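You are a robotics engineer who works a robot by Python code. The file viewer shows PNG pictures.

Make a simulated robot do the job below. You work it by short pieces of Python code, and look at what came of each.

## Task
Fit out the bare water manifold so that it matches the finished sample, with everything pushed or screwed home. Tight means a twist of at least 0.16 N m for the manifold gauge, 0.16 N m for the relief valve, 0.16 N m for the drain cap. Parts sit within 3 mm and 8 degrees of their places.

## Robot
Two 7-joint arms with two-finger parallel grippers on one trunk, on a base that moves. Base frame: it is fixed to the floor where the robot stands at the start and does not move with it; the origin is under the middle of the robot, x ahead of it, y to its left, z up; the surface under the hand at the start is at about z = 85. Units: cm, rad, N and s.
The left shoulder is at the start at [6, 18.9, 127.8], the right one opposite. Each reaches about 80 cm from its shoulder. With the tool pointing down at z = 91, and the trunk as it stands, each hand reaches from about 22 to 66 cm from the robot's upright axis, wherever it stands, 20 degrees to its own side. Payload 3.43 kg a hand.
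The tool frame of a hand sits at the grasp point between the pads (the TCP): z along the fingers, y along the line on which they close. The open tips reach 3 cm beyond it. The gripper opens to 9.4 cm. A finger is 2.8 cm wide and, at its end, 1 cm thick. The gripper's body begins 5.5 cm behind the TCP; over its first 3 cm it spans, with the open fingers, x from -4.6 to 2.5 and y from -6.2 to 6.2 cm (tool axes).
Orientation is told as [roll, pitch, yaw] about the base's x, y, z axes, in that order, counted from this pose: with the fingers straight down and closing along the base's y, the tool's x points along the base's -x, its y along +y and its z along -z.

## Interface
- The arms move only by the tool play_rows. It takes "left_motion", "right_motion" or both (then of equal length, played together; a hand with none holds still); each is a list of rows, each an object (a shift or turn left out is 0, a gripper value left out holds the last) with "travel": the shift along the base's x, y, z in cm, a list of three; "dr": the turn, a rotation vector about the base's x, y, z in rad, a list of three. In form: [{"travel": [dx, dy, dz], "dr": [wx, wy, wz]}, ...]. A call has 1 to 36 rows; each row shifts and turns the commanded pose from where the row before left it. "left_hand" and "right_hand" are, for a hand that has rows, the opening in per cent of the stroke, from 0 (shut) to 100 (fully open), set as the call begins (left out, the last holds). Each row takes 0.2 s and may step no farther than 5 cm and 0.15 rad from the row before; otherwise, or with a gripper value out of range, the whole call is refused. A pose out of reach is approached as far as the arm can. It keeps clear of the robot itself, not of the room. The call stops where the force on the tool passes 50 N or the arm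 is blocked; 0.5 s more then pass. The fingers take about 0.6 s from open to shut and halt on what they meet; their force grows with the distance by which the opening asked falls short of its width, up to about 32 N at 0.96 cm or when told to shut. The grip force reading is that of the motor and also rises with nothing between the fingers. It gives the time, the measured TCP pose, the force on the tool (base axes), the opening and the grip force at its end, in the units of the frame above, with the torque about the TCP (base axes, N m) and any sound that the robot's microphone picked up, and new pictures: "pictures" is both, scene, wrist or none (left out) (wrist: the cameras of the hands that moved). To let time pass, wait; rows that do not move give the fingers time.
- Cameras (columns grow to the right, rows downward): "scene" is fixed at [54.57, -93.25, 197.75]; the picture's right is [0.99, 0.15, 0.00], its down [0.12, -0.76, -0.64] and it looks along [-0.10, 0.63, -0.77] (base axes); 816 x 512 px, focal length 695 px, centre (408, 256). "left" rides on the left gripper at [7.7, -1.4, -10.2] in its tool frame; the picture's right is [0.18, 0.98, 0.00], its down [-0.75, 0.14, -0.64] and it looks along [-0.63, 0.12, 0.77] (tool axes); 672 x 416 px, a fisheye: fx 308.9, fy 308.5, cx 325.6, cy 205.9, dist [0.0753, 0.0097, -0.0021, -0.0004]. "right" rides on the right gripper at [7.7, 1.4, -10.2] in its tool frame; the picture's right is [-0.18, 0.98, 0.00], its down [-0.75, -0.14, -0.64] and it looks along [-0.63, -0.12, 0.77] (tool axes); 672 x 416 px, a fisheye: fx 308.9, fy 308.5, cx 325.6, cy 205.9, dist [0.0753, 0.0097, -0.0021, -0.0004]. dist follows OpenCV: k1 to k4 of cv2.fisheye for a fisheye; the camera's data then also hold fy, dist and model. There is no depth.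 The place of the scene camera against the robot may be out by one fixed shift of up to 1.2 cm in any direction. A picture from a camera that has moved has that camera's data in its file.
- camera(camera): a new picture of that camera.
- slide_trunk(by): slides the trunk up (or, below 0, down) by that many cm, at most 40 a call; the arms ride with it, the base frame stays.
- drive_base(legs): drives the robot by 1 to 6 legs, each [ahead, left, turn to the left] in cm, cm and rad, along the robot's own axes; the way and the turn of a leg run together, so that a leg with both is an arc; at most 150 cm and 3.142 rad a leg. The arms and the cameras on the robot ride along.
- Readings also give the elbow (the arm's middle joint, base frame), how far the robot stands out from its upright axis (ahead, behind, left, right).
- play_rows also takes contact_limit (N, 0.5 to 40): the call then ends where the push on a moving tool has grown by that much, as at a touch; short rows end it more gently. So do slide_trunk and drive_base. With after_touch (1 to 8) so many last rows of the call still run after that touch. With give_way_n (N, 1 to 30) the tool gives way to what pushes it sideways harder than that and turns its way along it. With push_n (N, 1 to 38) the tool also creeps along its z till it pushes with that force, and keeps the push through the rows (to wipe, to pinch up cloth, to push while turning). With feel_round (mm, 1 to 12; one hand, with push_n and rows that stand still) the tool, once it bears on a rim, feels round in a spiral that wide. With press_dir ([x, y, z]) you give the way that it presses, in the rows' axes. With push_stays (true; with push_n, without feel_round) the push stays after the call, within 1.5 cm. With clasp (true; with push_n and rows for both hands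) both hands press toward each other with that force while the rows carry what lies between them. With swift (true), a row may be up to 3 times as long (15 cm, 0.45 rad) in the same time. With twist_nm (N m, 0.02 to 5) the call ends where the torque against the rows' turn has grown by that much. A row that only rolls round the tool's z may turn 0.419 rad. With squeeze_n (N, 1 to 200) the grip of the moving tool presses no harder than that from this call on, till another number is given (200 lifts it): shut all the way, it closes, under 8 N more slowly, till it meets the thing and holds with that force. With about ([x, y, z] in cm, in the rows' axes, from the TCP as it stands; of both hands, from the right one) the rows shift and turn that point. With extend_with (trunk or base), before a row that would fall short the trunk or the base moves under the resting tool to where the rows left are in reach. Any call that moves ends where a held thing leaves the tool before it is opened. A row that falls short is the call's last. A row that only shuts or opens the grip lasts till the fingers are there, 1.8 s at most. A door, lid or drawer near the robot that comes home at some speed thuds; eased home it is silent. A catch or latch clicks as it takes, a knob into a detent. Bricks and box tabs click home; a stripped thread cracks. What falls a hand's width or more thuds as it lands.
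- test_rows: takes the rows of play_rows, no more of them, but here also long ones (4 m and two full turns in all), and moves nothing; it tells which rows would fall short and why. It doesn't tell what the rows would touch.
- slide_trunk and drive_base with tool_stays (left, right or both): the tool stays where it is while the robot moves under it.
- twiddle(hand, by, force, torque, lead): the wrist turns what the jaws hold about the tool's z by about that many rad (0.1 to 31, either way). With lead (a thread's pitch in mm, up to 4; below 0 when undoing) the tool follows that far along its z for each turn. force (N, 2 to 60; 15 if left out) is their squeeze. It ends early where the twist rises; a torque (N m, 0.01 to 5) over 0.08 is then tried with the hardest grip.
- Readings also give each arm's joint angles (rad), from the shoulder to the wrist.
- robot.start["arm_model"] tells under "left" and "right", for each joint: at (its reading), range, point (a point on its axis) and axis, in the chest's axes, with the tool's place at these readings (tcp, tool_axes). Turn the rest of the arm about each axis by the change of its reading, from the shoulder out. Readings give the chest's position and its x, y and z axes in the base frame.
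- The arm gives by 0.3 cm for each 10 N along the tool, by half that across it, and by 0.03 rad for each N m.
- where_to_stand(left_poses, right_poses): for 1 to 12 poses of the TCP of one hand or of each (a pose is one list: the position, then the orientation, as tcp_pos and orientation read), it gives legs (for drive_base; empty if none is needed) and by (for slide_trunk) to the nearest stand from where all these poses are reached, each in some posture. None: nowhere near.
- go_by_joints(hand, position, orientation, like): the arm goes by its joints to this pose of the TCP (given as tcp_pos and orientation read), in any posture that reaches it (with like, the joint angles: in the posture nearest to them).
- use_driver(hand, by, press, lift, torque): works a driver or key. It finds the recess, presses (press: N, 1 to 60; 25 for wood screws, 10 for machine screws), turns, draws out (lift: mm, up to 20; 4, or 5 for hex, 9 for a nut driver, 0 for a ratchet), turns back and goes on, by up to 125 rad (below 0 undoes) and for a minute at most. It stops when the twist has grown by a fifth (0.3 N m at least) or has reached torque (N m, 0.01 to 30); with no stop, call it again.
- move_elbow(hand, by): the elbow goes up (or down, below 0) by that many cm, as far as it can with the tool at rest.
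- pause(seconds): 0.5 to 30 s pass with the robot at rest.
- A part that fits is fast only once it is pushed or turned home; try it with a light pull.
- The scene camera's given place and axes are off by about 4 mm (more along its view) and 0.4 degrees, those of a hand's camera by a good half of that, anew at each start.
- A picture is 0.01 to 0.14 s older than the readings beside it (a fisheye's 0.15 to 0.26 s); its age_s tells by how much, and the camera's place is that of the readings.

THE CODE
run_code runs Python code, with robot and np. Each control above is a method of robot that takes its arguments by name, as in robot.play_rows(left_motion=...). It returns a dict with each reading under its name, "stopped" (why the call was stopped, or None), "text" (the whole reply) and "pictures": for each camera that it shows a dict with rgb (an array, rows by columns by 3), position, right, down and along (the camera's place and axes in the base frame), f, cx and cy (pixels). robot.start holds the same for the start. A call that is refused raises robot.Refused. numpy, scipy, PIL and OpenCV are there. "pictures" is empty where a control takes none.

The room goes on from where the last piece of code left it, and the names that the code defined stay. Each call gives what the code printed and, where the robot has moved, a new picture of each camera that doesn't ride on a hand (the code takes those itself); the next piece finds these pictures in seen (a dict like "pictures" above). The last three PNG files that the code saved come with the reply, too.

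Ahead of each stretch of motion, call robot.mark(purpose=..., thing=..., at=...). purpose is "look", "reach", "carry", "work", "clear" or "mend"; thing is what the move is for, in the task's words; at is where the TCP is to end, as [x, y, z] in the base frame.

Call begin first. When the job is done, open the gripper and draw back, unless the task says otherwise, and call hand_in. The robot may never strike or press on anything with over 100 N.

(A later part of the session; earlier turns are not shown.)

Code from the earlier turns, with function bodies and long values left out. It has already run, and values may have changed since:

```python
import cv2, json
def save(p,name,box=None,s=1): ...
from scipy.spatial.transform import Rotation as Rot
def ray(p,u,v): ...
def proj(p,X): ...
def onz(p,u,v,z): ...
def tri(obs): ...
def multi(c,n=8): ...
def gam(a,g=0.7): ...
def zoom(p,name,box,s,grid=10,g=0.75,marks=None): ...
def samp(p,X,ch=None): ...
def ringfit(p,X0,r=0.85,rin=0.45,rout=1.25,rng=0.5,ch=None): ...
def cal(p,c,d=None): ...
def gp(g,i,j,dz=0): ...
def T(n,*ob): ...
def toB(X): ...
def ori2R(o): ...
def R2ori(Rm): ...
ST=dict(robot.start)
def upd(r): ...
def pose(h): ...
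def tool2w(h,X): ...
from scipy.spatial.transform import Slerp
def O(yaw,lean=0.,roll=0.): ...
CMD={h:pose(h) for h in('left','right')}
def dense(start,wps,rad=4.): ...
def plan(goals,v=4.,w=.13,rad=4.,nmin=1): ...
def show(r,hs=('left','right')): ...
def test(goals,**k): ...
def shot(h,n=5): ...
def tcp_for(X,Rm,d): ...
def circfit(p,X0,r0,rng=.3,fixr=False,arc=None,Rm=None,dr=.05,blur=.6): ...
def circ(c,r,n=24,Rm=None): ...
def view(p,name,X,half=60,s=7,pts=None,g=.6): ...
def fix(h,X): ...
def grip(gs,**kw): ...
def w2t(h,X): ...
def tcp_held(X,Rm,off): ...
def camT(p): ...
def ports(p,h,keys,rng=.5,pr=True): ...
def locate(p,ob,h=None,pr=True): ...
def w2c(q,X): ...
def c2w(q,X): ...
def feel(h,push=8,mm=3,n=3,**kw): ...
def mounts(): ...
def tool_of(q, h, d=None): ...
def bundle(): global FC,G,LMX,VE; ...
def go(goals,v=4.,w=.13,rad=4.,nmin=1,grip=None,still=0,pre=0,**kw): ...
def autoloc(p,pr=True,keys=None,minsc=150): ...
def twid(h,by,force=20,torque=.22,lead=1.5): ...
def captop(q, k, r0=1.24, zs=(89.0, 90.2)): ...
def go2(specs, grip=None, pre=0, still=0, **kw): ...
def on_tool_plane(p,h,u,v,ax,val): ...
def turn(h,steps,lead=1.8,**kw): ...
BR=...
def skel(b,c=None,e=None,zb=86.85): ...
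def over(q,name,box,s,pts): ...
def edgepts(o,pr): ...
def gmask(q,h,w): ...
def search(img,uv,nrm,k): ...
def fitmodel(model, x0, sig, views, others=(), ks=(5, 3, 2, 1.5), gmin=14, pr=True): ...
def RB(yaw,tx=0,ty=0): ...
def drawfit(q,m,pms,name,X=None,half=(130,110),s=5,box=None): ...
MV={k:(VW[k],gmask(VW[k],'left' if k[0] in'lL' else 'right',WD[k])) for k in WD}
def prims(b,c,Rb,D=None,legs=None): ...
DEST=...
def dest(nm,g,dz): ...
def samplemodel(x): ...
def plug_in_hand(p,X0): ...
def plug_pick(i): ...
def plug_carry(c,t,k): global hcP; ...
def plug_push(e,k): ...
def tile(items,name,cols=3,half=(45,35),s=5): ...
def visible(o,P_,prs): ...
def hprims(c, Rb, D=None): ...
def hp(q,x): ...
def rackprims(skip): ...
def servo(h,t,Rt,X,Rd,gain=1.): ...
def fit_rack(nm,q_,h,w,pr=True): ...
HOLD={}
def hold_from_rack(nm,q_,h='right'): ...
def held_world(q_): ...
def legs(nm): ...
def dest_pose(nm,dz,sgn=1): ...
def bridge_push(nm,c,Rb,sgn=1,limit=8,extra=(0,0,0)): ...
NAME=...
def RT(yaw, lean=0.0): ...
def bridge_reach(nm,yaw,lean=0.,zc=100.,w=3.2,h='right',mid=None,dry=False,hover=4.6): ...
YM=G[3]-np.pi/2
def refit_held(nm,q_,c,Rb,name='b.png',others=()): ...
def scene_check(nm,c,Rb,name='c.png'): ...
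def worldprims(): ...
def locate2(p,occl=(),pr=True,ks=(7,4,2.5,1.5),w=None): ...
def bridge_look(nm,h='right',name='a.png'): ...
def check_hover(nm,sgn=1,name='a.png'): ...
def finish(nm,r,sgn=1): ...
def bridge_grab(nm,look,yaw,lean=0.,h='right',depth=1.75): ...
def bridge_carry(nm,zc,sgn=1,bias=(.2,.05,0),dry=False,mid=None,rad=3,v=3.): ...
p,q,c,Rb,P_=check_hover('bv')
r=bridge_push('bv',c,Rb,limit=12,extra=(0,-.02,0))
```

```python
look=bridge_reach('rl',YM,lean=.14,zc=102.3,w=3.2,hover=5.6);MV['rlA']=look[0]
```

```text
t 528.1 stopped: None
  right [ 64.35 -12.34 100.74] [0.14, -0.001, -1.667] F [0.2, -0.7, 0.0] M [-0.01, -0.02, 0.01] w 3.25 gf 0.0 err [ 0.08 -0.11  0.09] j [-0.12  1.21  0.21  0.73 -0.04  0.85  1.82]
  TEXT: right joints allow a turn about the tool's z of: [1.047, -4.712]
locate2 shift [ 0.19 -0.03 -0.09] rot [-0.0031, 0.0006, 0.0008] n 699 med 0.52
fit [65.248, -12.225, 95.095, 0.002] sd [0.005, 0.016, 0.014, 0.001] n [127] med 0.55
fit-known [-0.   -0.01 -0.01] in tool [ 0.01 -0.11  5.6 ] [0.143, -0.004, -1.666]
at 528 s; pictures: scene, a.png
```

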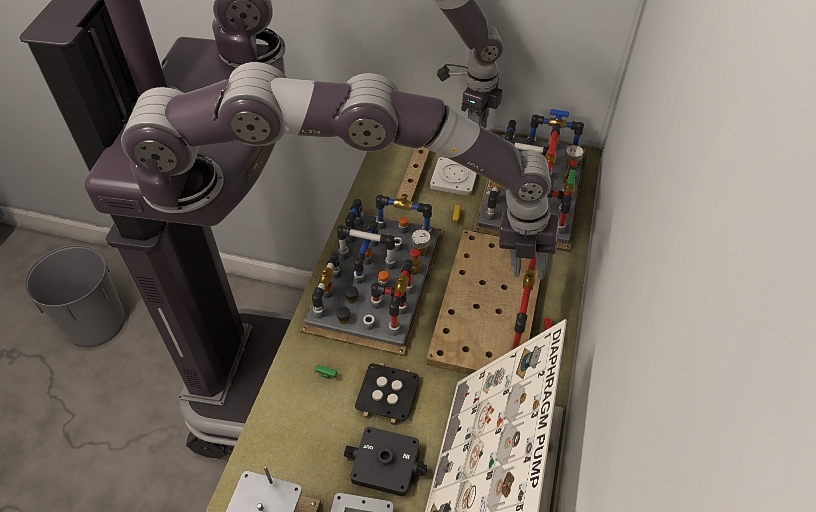

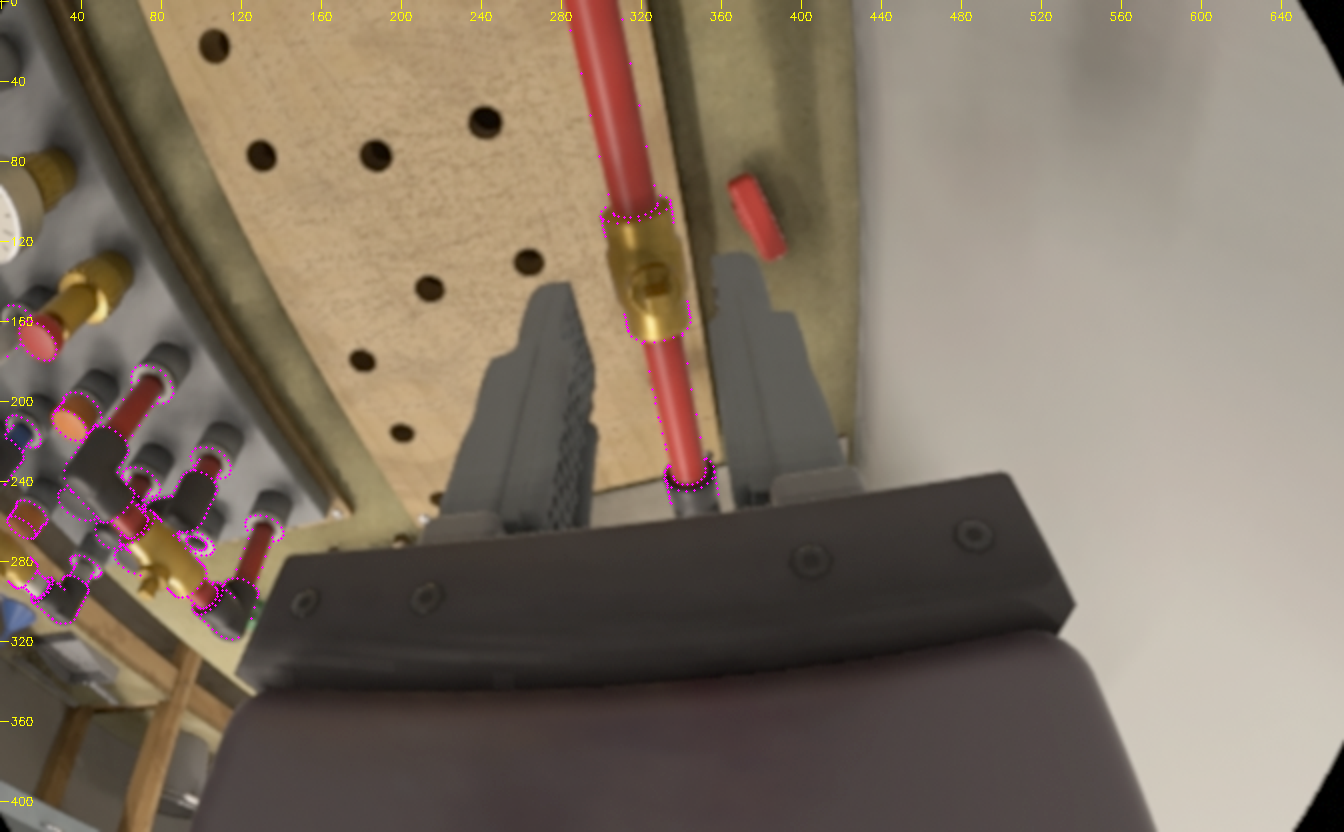

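```python
p,q0,x=bridge_grab('rl',look,YM,.14,depth=1.85);MV['rlB']=q0
q=locate2(p);hold_from_rack('rl',q);MV['rlg']=q
print(legs('rl'),dest_pose('rl',3.0,1))
scene_check('rl',BR['rl']['c'],RB(G[3]))
```

```text
t 529.9 stopped: None
  right [ 64.87 -12.3   96.85] [0.142, -0.003, -1.673] F [-0.4, 0.3, -0.9] M [0.01, 0.05, -0.04] w 3.25 gf 0.0 err [ 0.13 -0.02 -0.07] j [-0.12  1.35  0.16  0.63 -0.04  0.86  1.83]
  TEXT: right joints allow a turn about the tool's z of: [1.047, -4.712]
locate2 shift [ 0.14  0.07 -0.06] rot [-0.0015, -0.0032, 0.0028] n 516 med 0.39
fit [65.256, -12.207, 95.097, 0.002] sd [0.005, 0.017, 0.011, 0.002] n [68] med 0.53
fit-known [ 0.01  0.   -0.  ] in tool [-0.06 -0.05  1.85] [0.144, -0.003, -1.673]
t 530.4 stopped: None
  right [ 64.8  -12.35  96.92] [0.138, 0.003, -1.674] F [0.2, -0.7, 0.0] M [0.06, -0.03, -0.01] w 1.97 gf 32.3 err [ 0.06 -0.07 -0.  ] j [-0.12  1.35  0.16  0.63 -0.04  0.86  1.82]
  TEXT: right joints allow a turn about the tool's z of: [1.047, -4.712]
locate2 shift [0.2  0.14 0.01] rot [0.0001, -0.0025, 0.0011] n 489 med 0.43
in tool [ 0.01 -0.06  1.84] [3.139, -0.141, 1.57]
10.006934138105962 (array([ 37.39, -11.44, 102.12]), array([[ 0.1 ,  0.98,  0.14],
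       [ 0.99, -0.1 , -0.01],
       [ 0.  ,  0.14, -0.99]]))
at 530 s; pictures: scene, b.png, c.png
```

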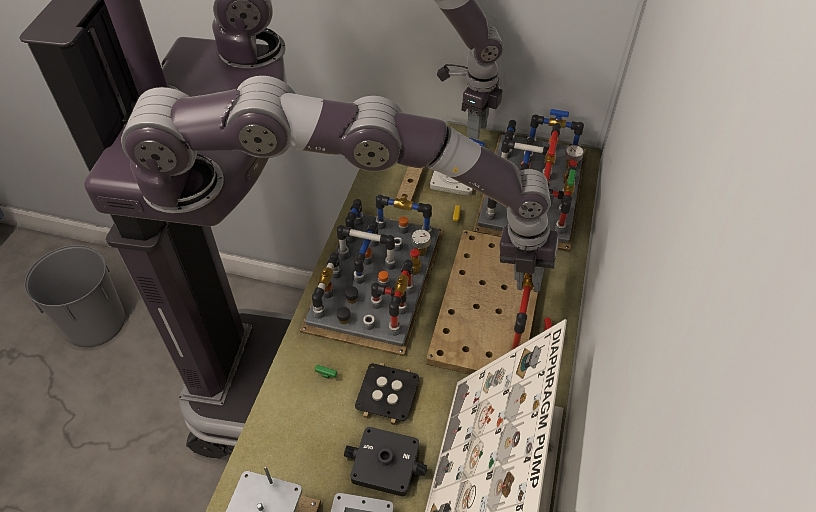

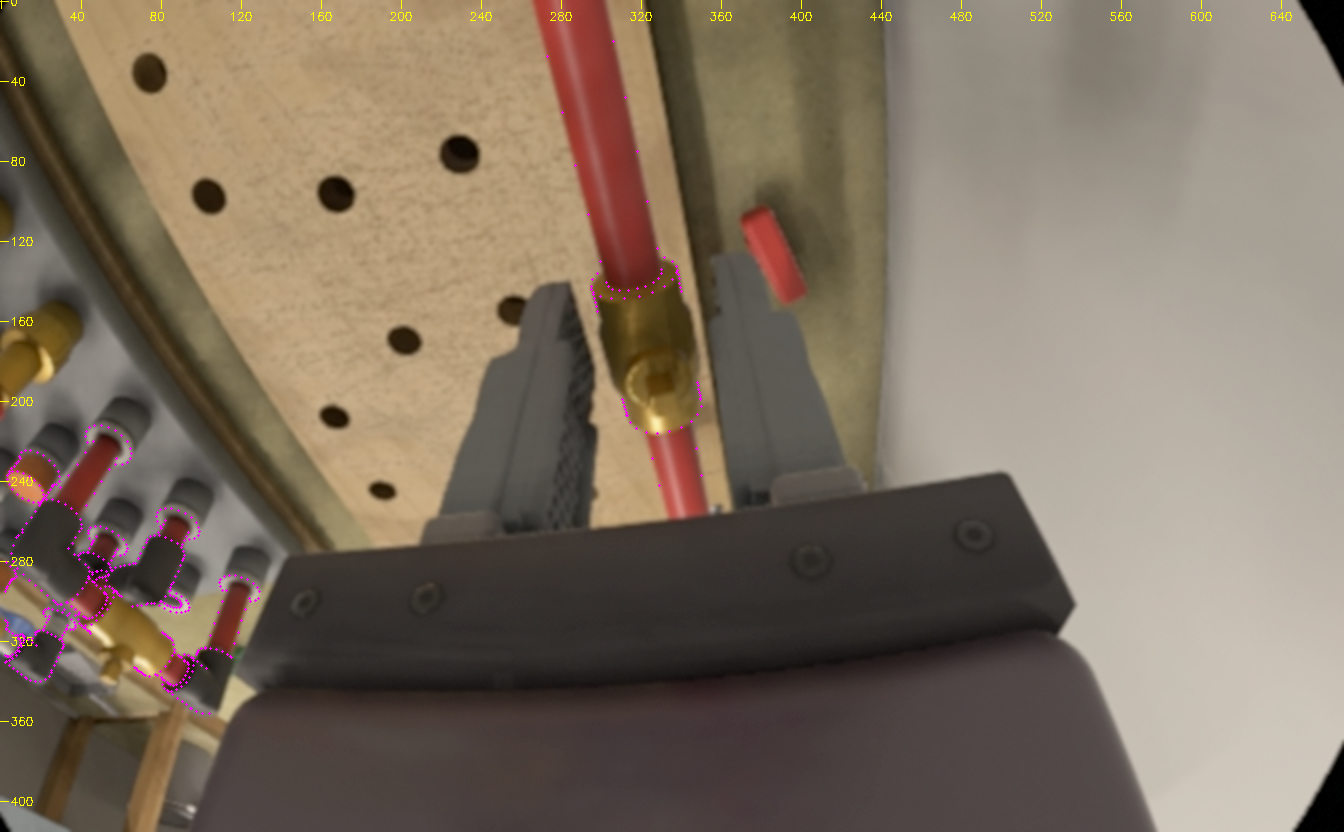

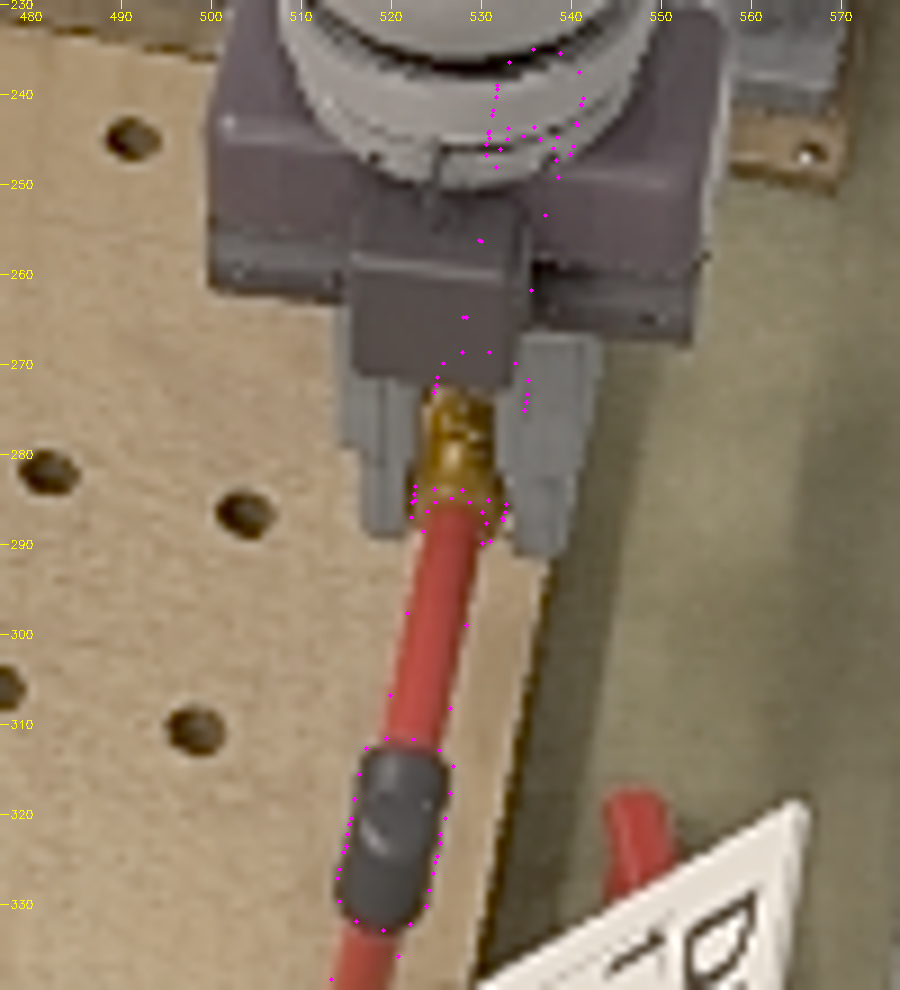

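```python
X,Rd=dest_pose('rl',3.0,1);bias=np.array([.1,.05,-.1]);X=X-bias
mid=[(np.array([54,-11.9,108.7]),Rd,4),(np.array([X[0],X[1],108.7]),Rd,2.5)]
bridge_carry('rl',102.5,sgn=1,mid=mid,bias=bias,dry=True)
bridge_carry('rl',102.5,sgn=1,mid=mid,bias=bias,v=3.)
p,q,c,Rb,P_=check_hover('rl');c2,R2=refit_held('rl',q,c,Rb);MV['rlh']=q
Sx=cal(multi('scene',10),'scene');pm=prims(BR['rl'],c,Rb,legs=legs('rl'));P_,_=edgepts(Sx['position'],pm);P_=P_[visible(Sx['position'],P_,[pm])]
view(Sx,'c.png',c-[0,0,5],(50,70),8,np.vstack([P_]+[circ(gp(G,*k),1.05,10) for k in DEST['rl']]))
```

```text
{'right': 15}
every row is in reach
t 533.9 stopped: None
  right [ 37.26 -11.5  102.29] [0.141, 0.001, -1.667] F [0.2, 0.5, 0.2] M [0.02, -0.01, -0.02] w 1.94 gf 31.9 err [-0.03 -0.01  0.07] j [-0.26  0.19  0.92  1.77 -0.36  0.14  2.28]
  TEXT: right joints allow a turn about the tool's z of: [0.873, -6.283]
locate2 shift [ 0.24  0.1  -0.11] rot [-0.0037, 0.0031, -0.0035] n 574 med 0.5
bridge-home [0.06 0.03 3.12] rot [-0.0033, 0.0017, 0.0039]
  leg tip - port [ 0.08 -0.    1.66]
  leg tip - port [0.   0.   1.59]
fit [-0.001, -0.124, -0.085, 0.003, 0.0, 0.0] sd [0.009, 0.052, 0.075, 0.009, 0.02, 0.002] n [35] med 0.44
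  refit tip - port [ 0.07 -0.1   1.54]
  refit tip - port [-0.01 -0.09  1.54]
at 534 s; pictures: scene, a.png, c.png
```

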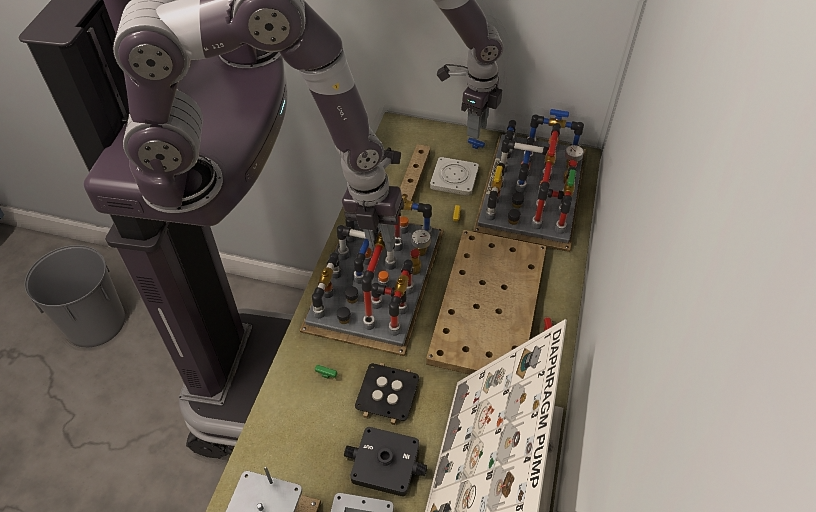

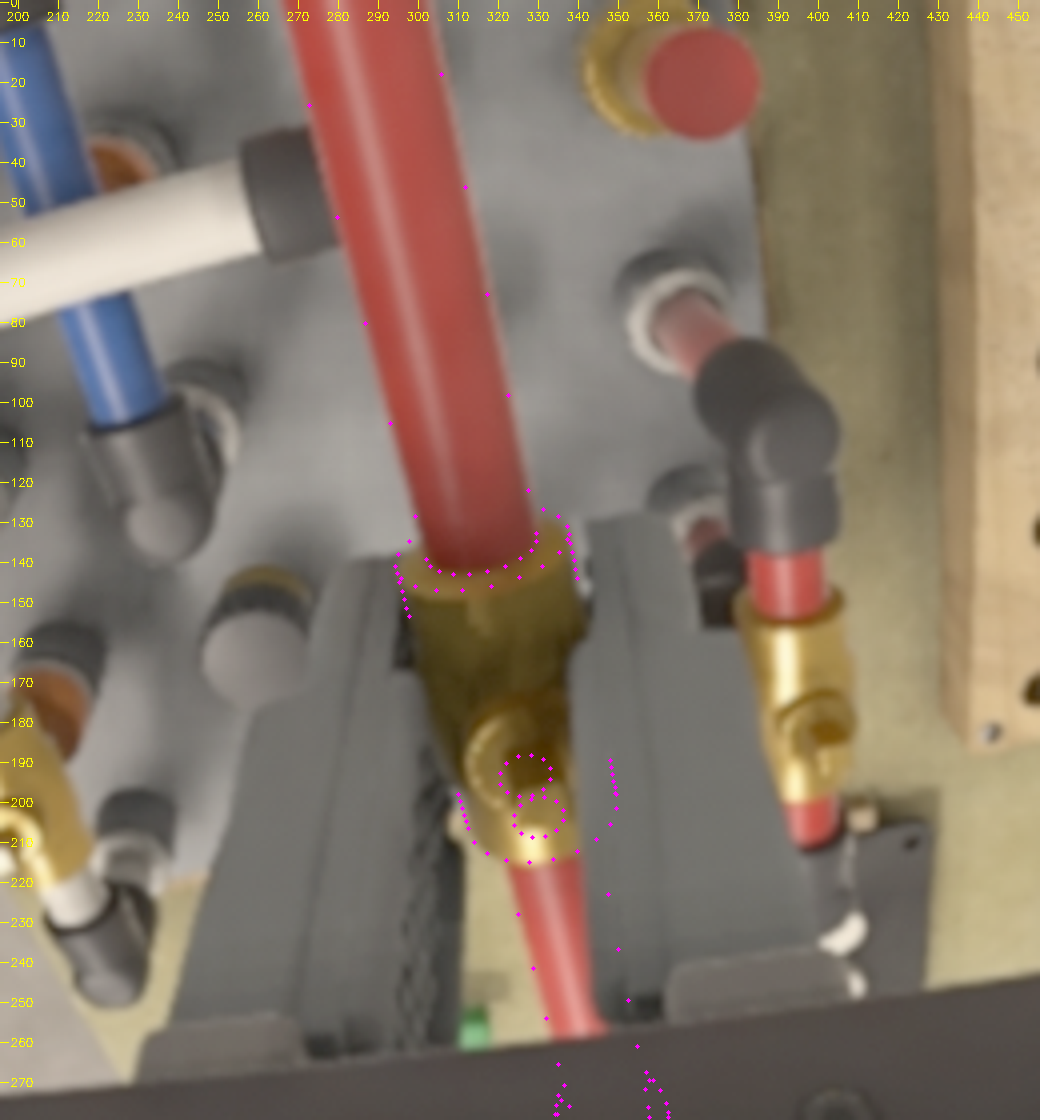

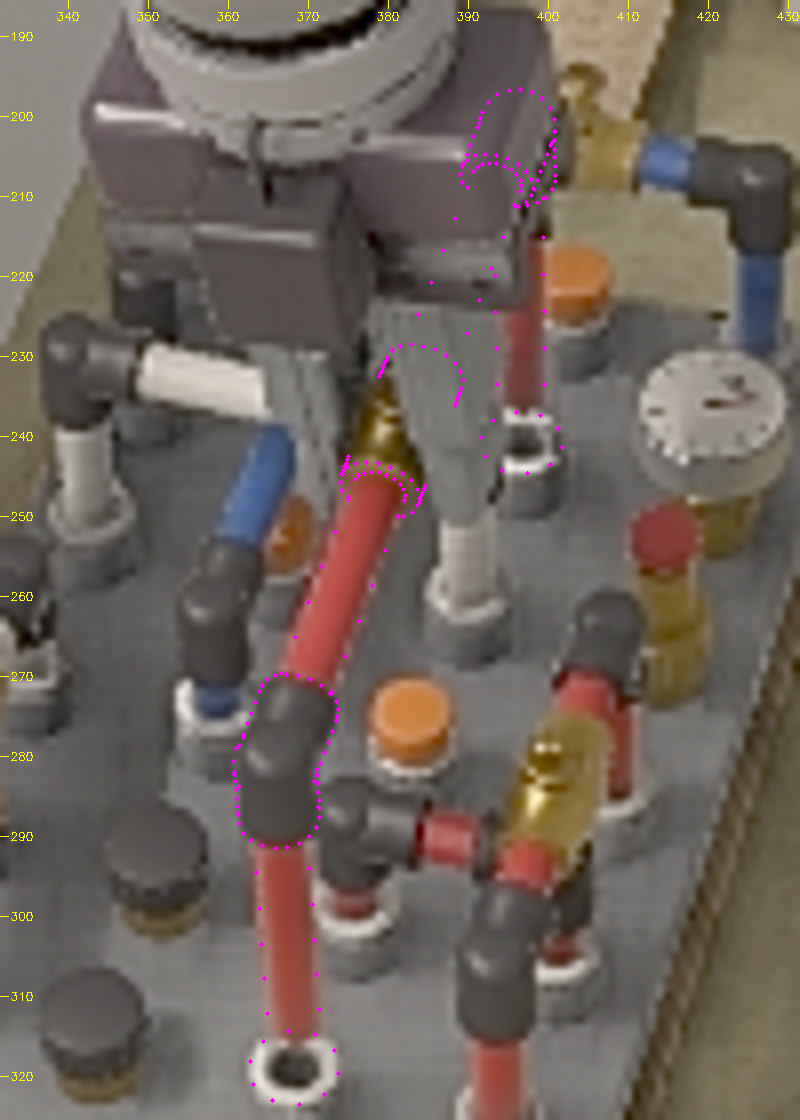

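```python
r=bridge_push('rl',c,Rb,limit=12,extra=(0,.03,0)); ok=finish('rl',r)
Sx=cal(multi('scene',10),'scene');cd,yw=dest('rl',G,2.19);pm=prims(BR['rl'],cd,RB(yw),legs=legs('rl'));P_,_=edgepts(Sx['position'],pm);P_=P_[visible(Sx['position'],P_,[pm])]
view(Sx,'c.png',cd-[0,0,4],(50,70),8,np.vstack([P_[::2]]+[circ(gp(G,*k),1.05,10) for k in DEST['rl']]))
```

```text
t 536.2 stopped: stopped in row 9 (right hand): the force on the tool changed by as much as was asked; the commanded pose now lies on the row's line, as far along as the tool got
  right [ 37.3  -11.64 100.55] [0.151, 0.008, -1.682] F [0.3, 0.2, -0.9] M [0.02, -0.03, 0.01] w 1.94 gf 32.3 err [0. 0. 0.] j [-0.26  0.18  1.04  1.68 -0.42  0.11  2.36]
  TEXT: right joints allow a turn about the tool's z of: [0.873, -6.283] | stopped in row 9 (right hand): the force on the tool changed by as much as was asked; the commanded pose now lies on the row's line, as far along as the tool got
locate2 shift [0.18 0.01 0.02] rot [0.0014, 0.0033, 0.0006] n 573 med 0.53
bridge-home [ 0.11 -0.01  1.45] rot [0.0064, -0.0104, -0.009]
  leg tip - port [ 0.13  0.06 -0.13]
  leg tip - port [0.31 0.04 0.02]
NOT SURE
at 536 s; pictures: scene, b.png, c.png
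```

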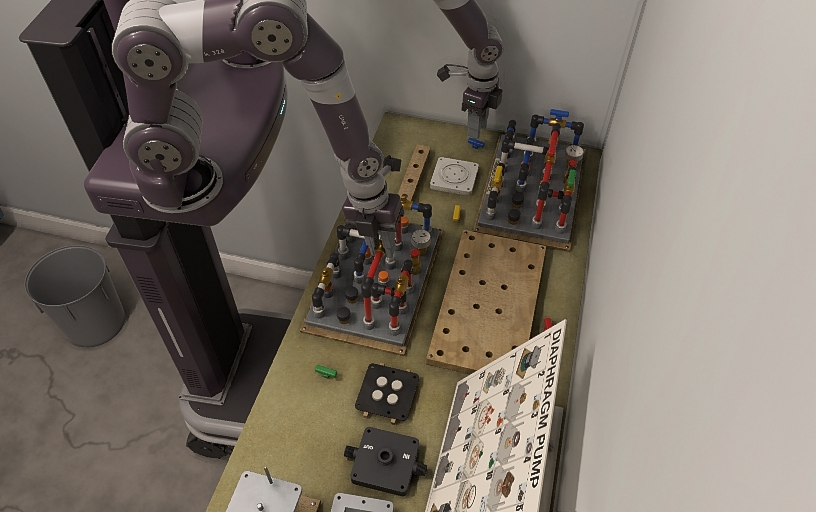

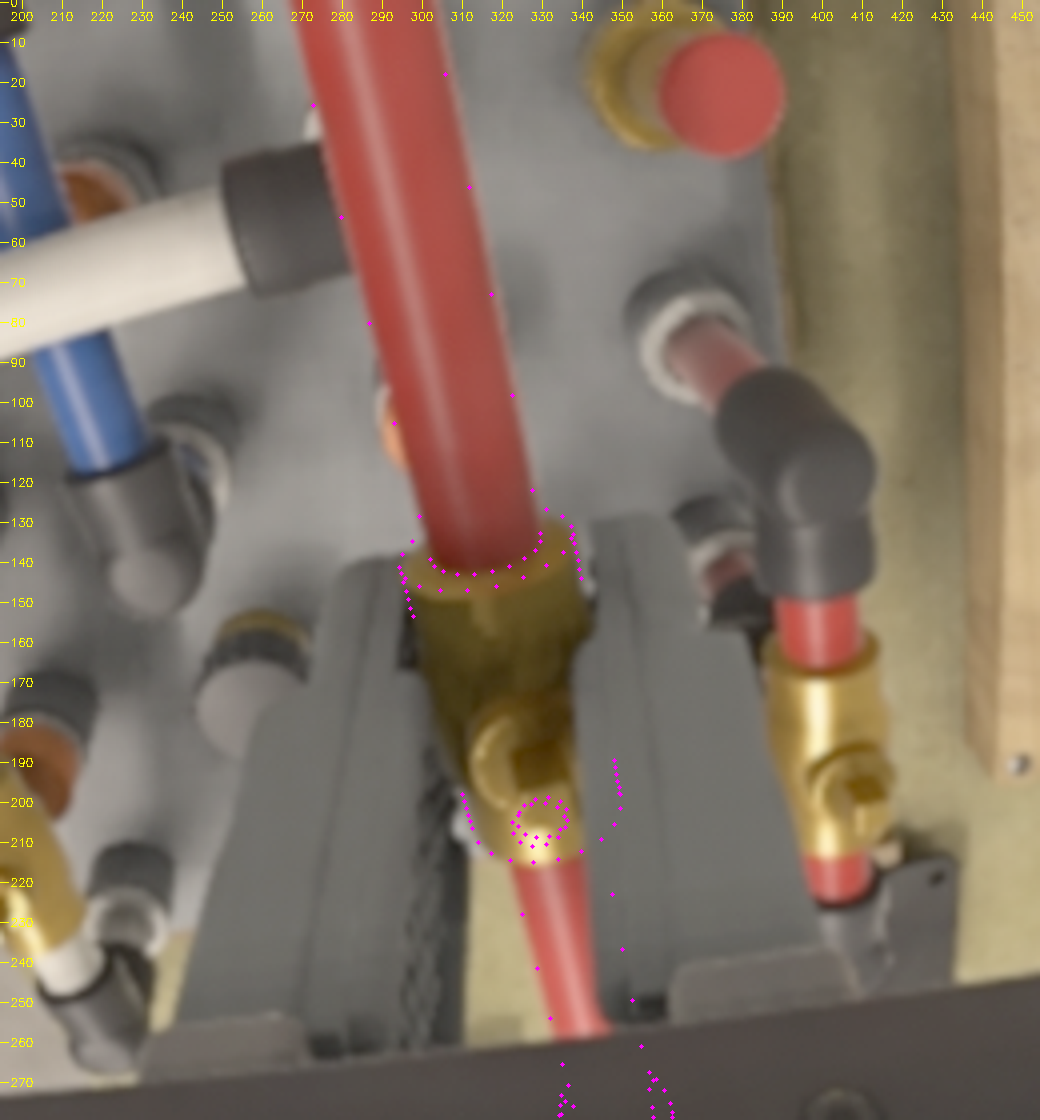

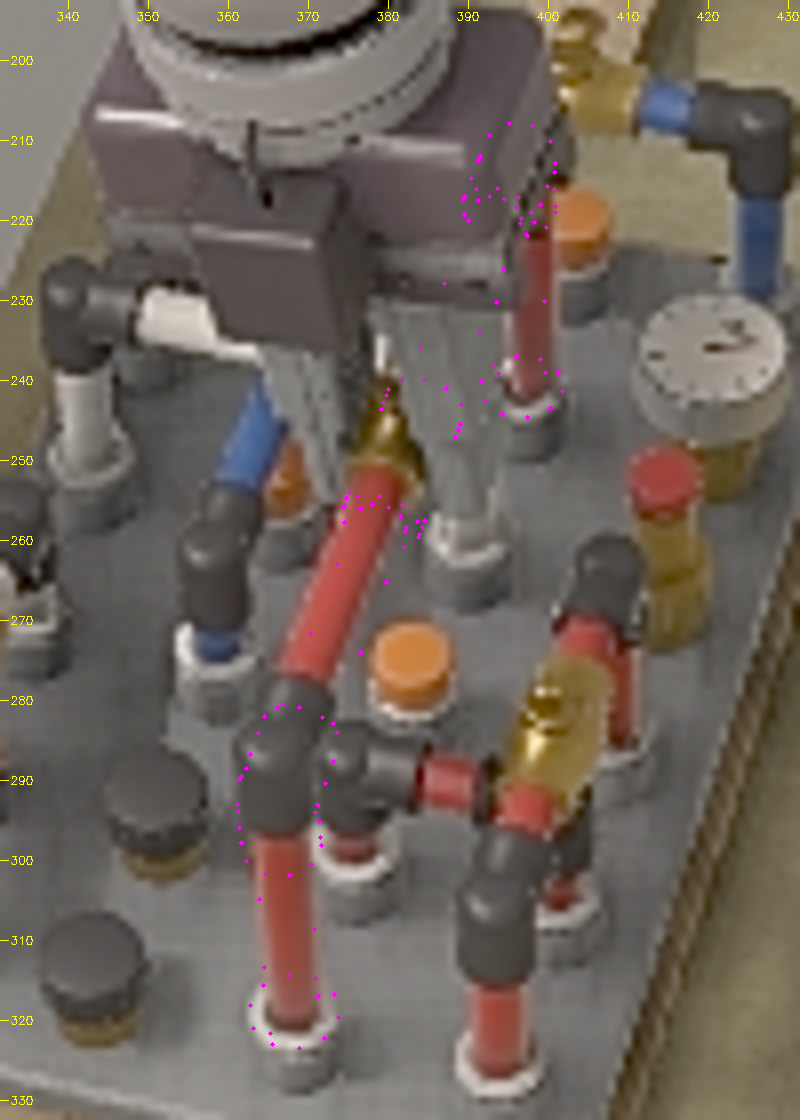

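```python
def fit_rl(show_=True):
    p,q,c,Rb,P_=check_hover('rl');qg=dict(q);qg['rgb']=gam(q['rgb'],.6);m=gmask(q,'right',ST['right_width']);b=BR['rl']
    Sx=cal(multi('scene',12),'scene');ms=np.zeros(Sx['rgb'].shape[:2],np.uint8)
    t_,R_=tool_of(q,'right')
    for box in(((-4.8,2.7),(-6.4,6.4),(-16,-5.3)),((-1.6,1.6),(-3.2,-.9),(-5.5,3.1)),((-1.6,1.6),(.9,3.2),(-5.5,3.1))):
        pts=np.array([[a,b_,c_] for a in box[0] for b_ in box[1] for c_ in box[2]])@R_.T+t_
        cv2.fillConvexPoly(ms,cv2.convexHull(np.round(proj(Sx,pts)).astype(np.int32)),1)
    f=lambda x:(c+Rb@x[:3],Rb@Rot.from_rotvec(x[3:]).as_matrix())
    x=fitmodel(lambda x:prims(b,*f(x),legs=legs('rl')),np.zeros(6),np.array([.08,.08,.04,.01,.02,.015]),[(qg,m),(Sx,ms)],[],ks=(3,2,1.5,1.2))
    c2,R2=f(x)
    for s,k in zip((-1,1),DEST['rl']): print('  joint tip - port',c2+s*10*R2[:,1]-legs('rl')*R2[:,2]-gp(G,*k))
    pm=prims(b,c2,R2,legs=legs('rl'));P_,_=edgepts(Sx['position'],pm);P_=P_[visible(Sx['position'],P_,[pm])]
    for nm_,k in zip(('b.png','c.png'),DEST['rl']): view(Sx,nm_,gp(G,*k)+[0,0,2],(16,20),24,np.vstack([P_,circ(gp(G,*k),1.05,16),circ(gp(G,*k),.62,12)]))
    return q,c,Rb,c2,R2
q,c,Rb,c2,R2=fit_rl();print(CMD['right'][0],R2ori(CMD['right'][1]),tool_of(q,'right')[0],R2ori(tool_of(q,'right')[1]))
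```

```text
locate2 shift [0.19 0.   0.01] rot [0.0015, 0.004, 0.0004] n 579 med 0.53
bridge-home [ 0.12 -0.02  1.44] rot [0.0065, -0.0098, -0.0092]
  leg tip - port [ 0.13  0.06 -0.13]
  leg tip - port [0.31 0.04 0.02]
fit [-0.011, -0.012, 0.001, -0.011, 0.004, -0.006] sd [0.01, 0.029, 0.031, 0.011, 0.008, 0.002] n [33, 75] med 0.57
  joint tip - port [-0.   -0.05 -0.02]
  joint tip - port [ 0.31 -0.09 -0.1 ]
[ 37.3  -11.64 100.55] [ 0.15  0.01 -1.68] [ 37.49 -11.47 100.56] [ 0.15  0.01 -1.68]
at 536 s; pictures: a.png, b.png, c.png
```

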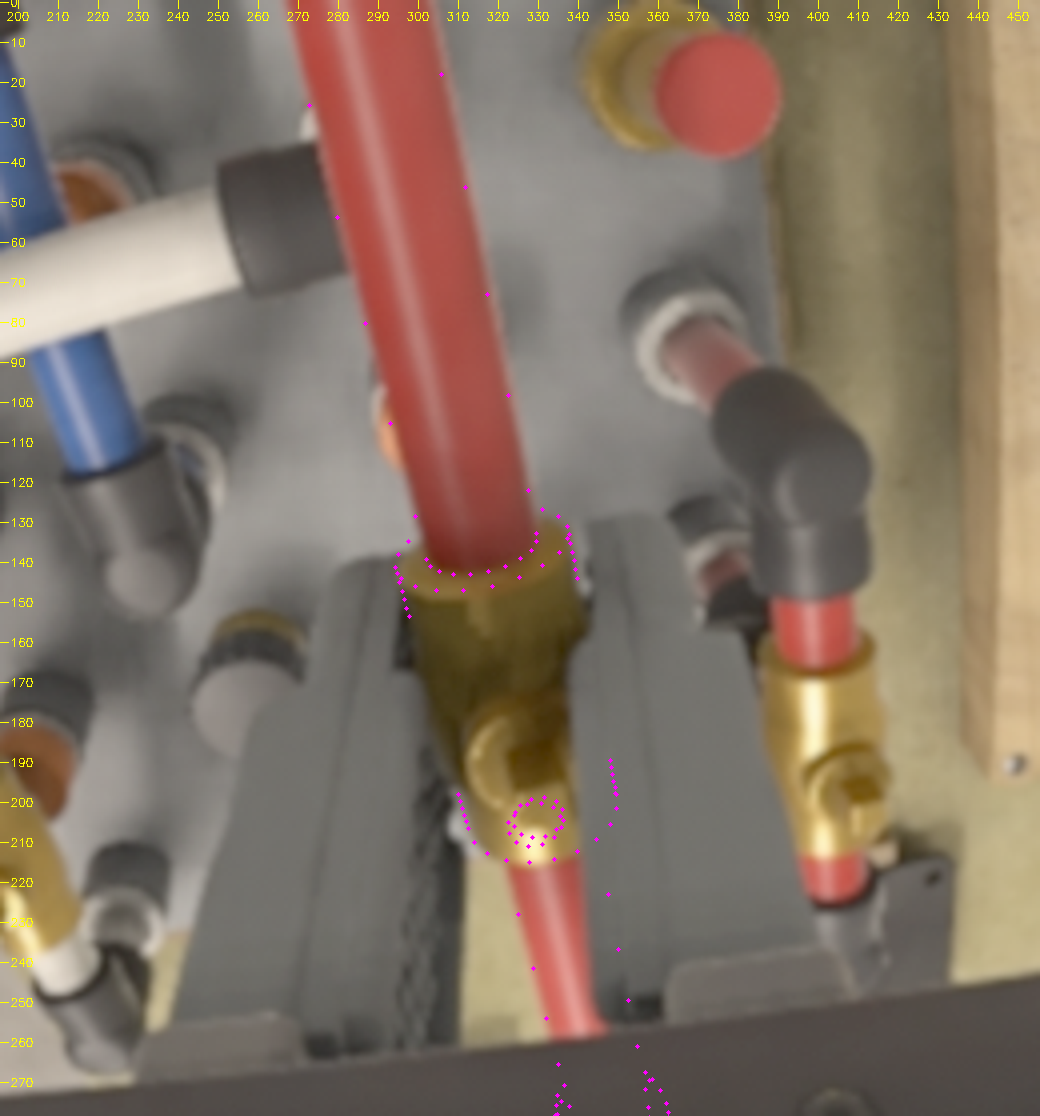

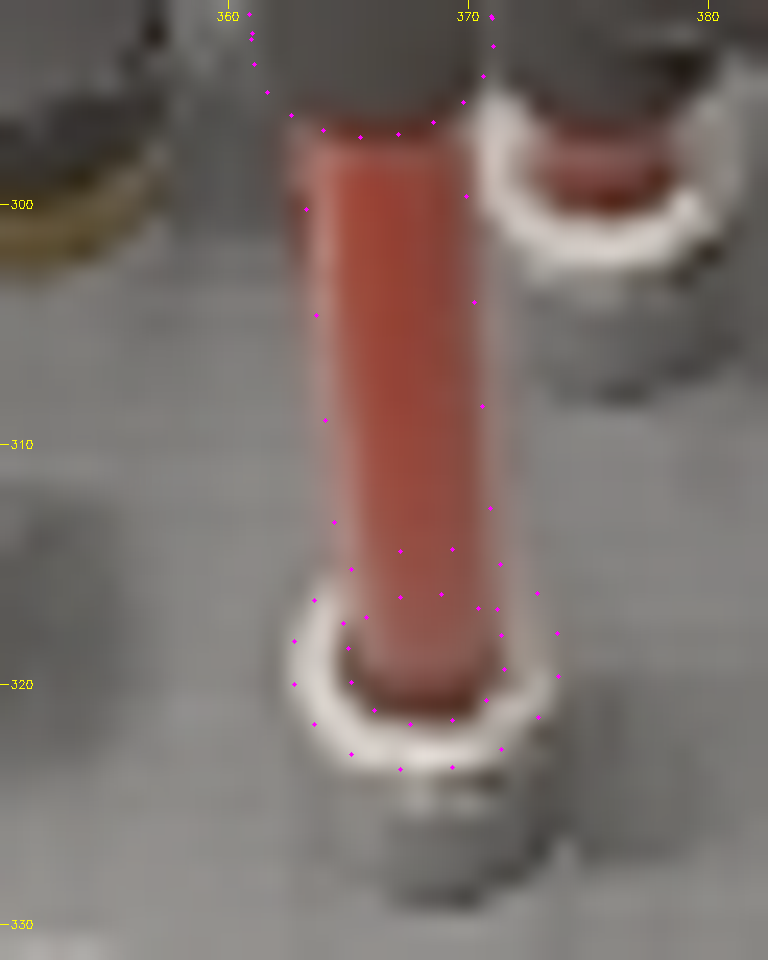

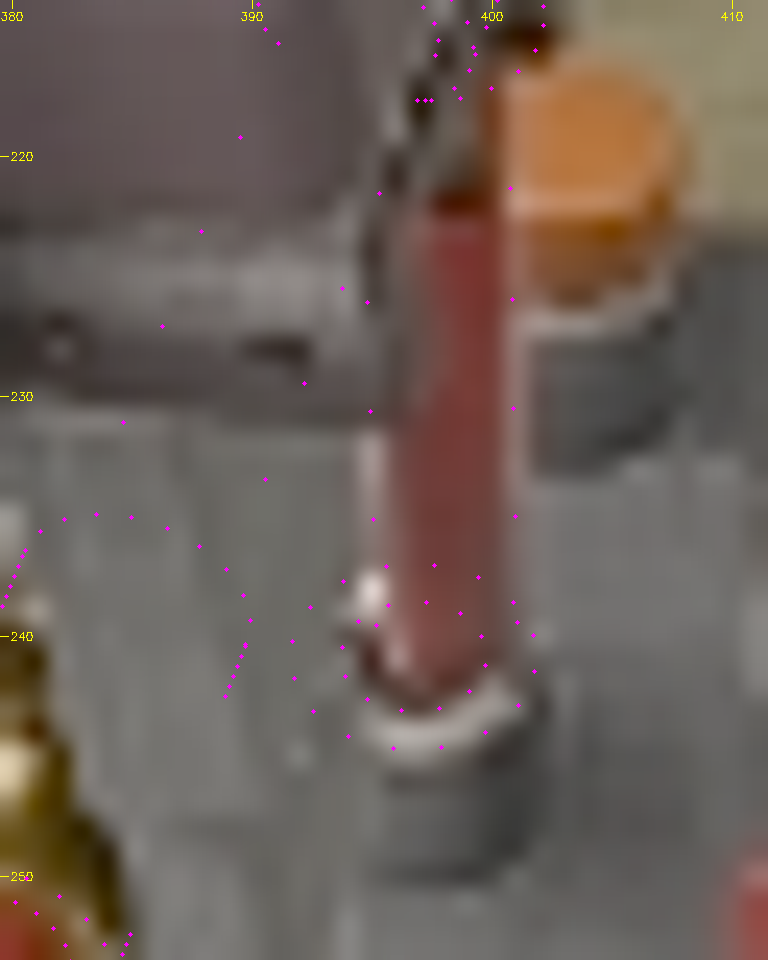

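```python
def mend_rl(c,Rb,dz,gain=1.):
    cd,yw=dest('rl',G,2.19);Rd=RB(yw);dRm=Rot.from_rotvec(gain*Rot.from_matrix(Rd@Rb.T).as_rotvec()).as_matrix()
    t_=c-(Rb@HOLD['Rt'].T)@HOLD['pt'];tn=c+gain*(cd+[0,0,dz]-c)+dRm@(t_-c);return CMD['right'][0]+tn-t_,dRm@CMD['right'][1]
cm=(c+c2)/2;Rm=Slerp([0,1],Rot.from_matrix([Rb,R2]))(.5).as_matrix()
X,Rn=mend_rl(cm,Rm,1.72);print(X,R2ori(Rn))
robot.mark(purpose='mend',thing=NAME['rl'],at=X.tolist())
go({'right':[(X,Rn)]},nmin=2,still=1)
q,c,Rb,c2,R2=fit_rl()
```

```text
[ 37.2  -11.62 100.83] [ 0.14  0.01 -1.67]
t 537.0 stopped: None
  right [ 37.11 -11.49 101.03] [0.137, 0.002, -1.666] F [0.0, -0.1, -0.4] M [0.0, 0.0, 0.01] w 1.94 gf 31.2 err [-0.09  0.13  0.2 ] j [-0.26  0.21  0.97  1.72 -0.39  0.12  2.31]
  TEXT: right joints allow a turn about the tool's z of: [0.873, -6.283]
locate2 shift [ 0.25 -0.1  -0.08] rot [-0.0001, 0.0006, -0.0] n 565 med 0.55
bridge-home [0.02 0.02 1.62] rot [0.0003, 0.0045, 0.008]
  leg tip - port [0.05 0.01 0.12]
  leg tip - port [-0.11  0.03  0.12]
fit [-0.027, 0.001, 0.031, -0.013, -0.003, -0.01] sd [0.011, 0.037, 0.045, 0.012, 0.009, 0.002] n [32, 75] med 0.55
  joint tip - port [-0.05 -0.11  0.28]
  joint tip - port [-0.01 -0.11  0.02]
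at 537 s; pictures: scene, a.png, b.png, c.png
```

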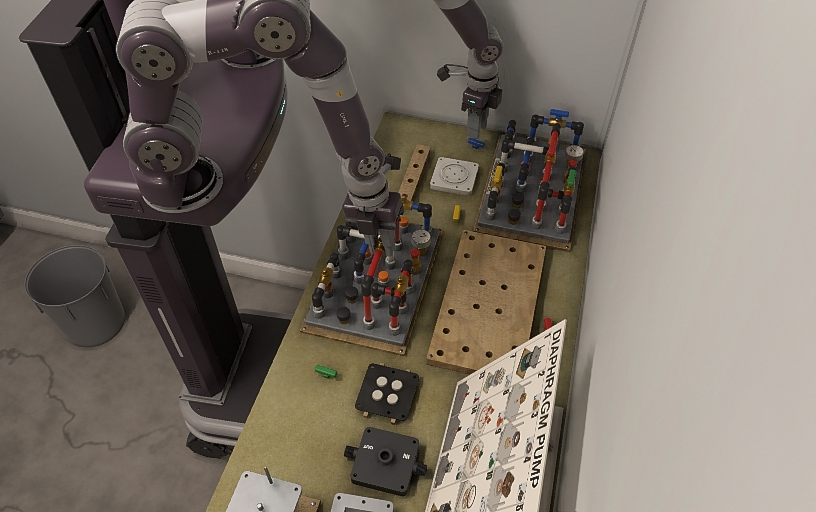

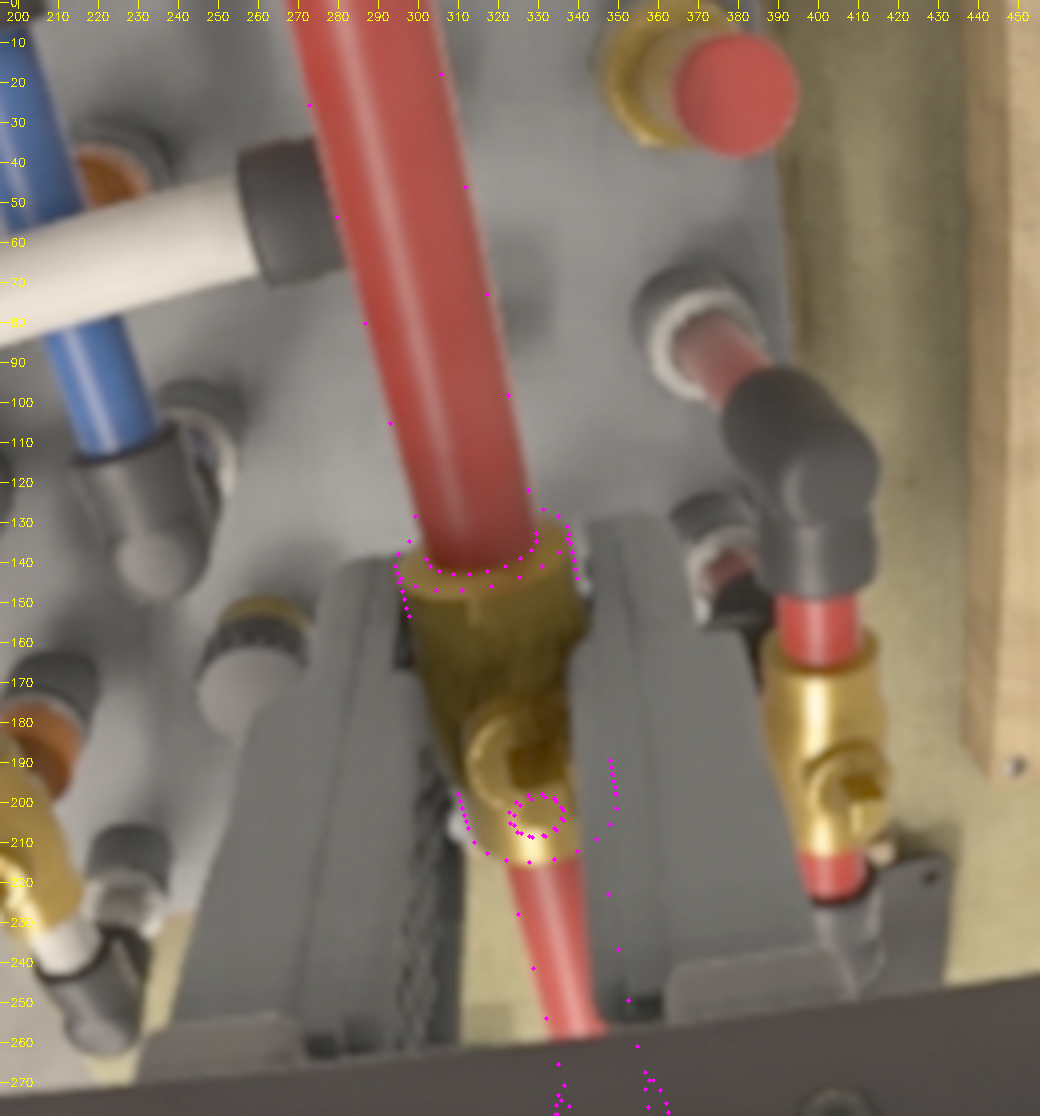

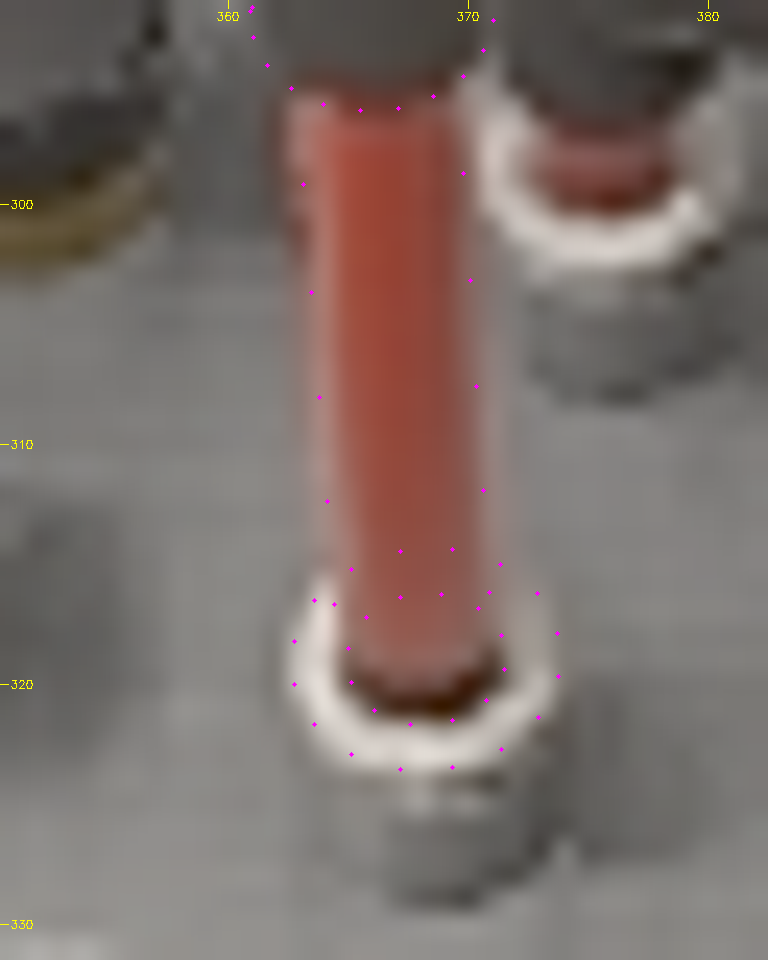

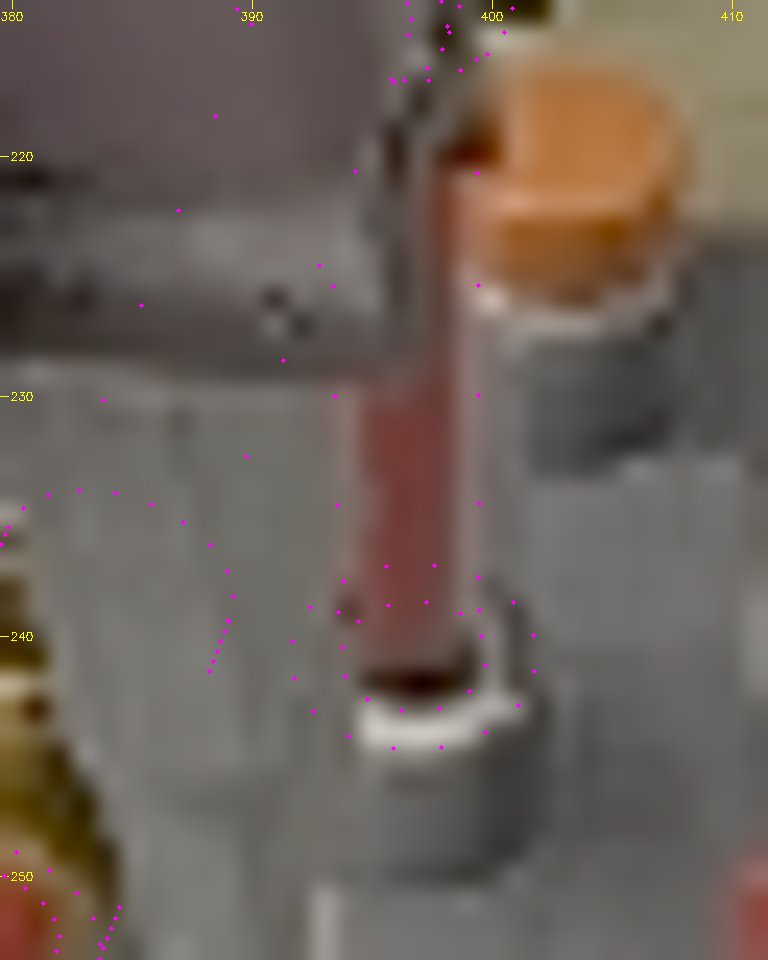

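```python
p0,R0=CMD['right'];robot.mark(purpose='work',thing=NAME['rl'],at=(p0+[0,0,-1.65]).tolist())
r=go({'right':[(p0+[0,0.02,-2.4],R0)]},v=.22,contact_limit=12,still=2)
ok=finish('rl',r)
```

```text
t 540.1 stopped: stopped in row 13 (right hand): the force on the tool changed by as much as was asked; the commanded pose now lies on the row's line, as far along as the tool got
  right [ 37.24 -11.63  99.18] [0.142, 0.003, -1.666] F [-3.0, 0.1, -3.6] M [-0.1, -0.29, -0.11] w 1.94 gf 32.0 err [0. 0. 0.] j [-0.26  0.21  1.08  1.62 -0.44  0.11  2.37]
  TEXT: right joints allow a turn about the tool's z of: [0.873, -6.283] | heard: snap | stopped in row 13 (right hand): the force on the tool changed by as much as was asked; the commanded pose now lies on the row's line, as far along as the tool got
locate2 shift [ 0.16  0.05 -0.06] rot [-0.0004, -0.0009, -0.0004] n 562 med 0.52
bridge-home [ 0.02  0.01 -0.04] rot [-0.0007, -0.0004, 0.0047]
  leg tip - port [ 0.07  0.   -1.53]
  leg tip - port [-0.02  0.01 -1.55]
HOME
at 540 s; pictures: scene, b.png, c.png
```

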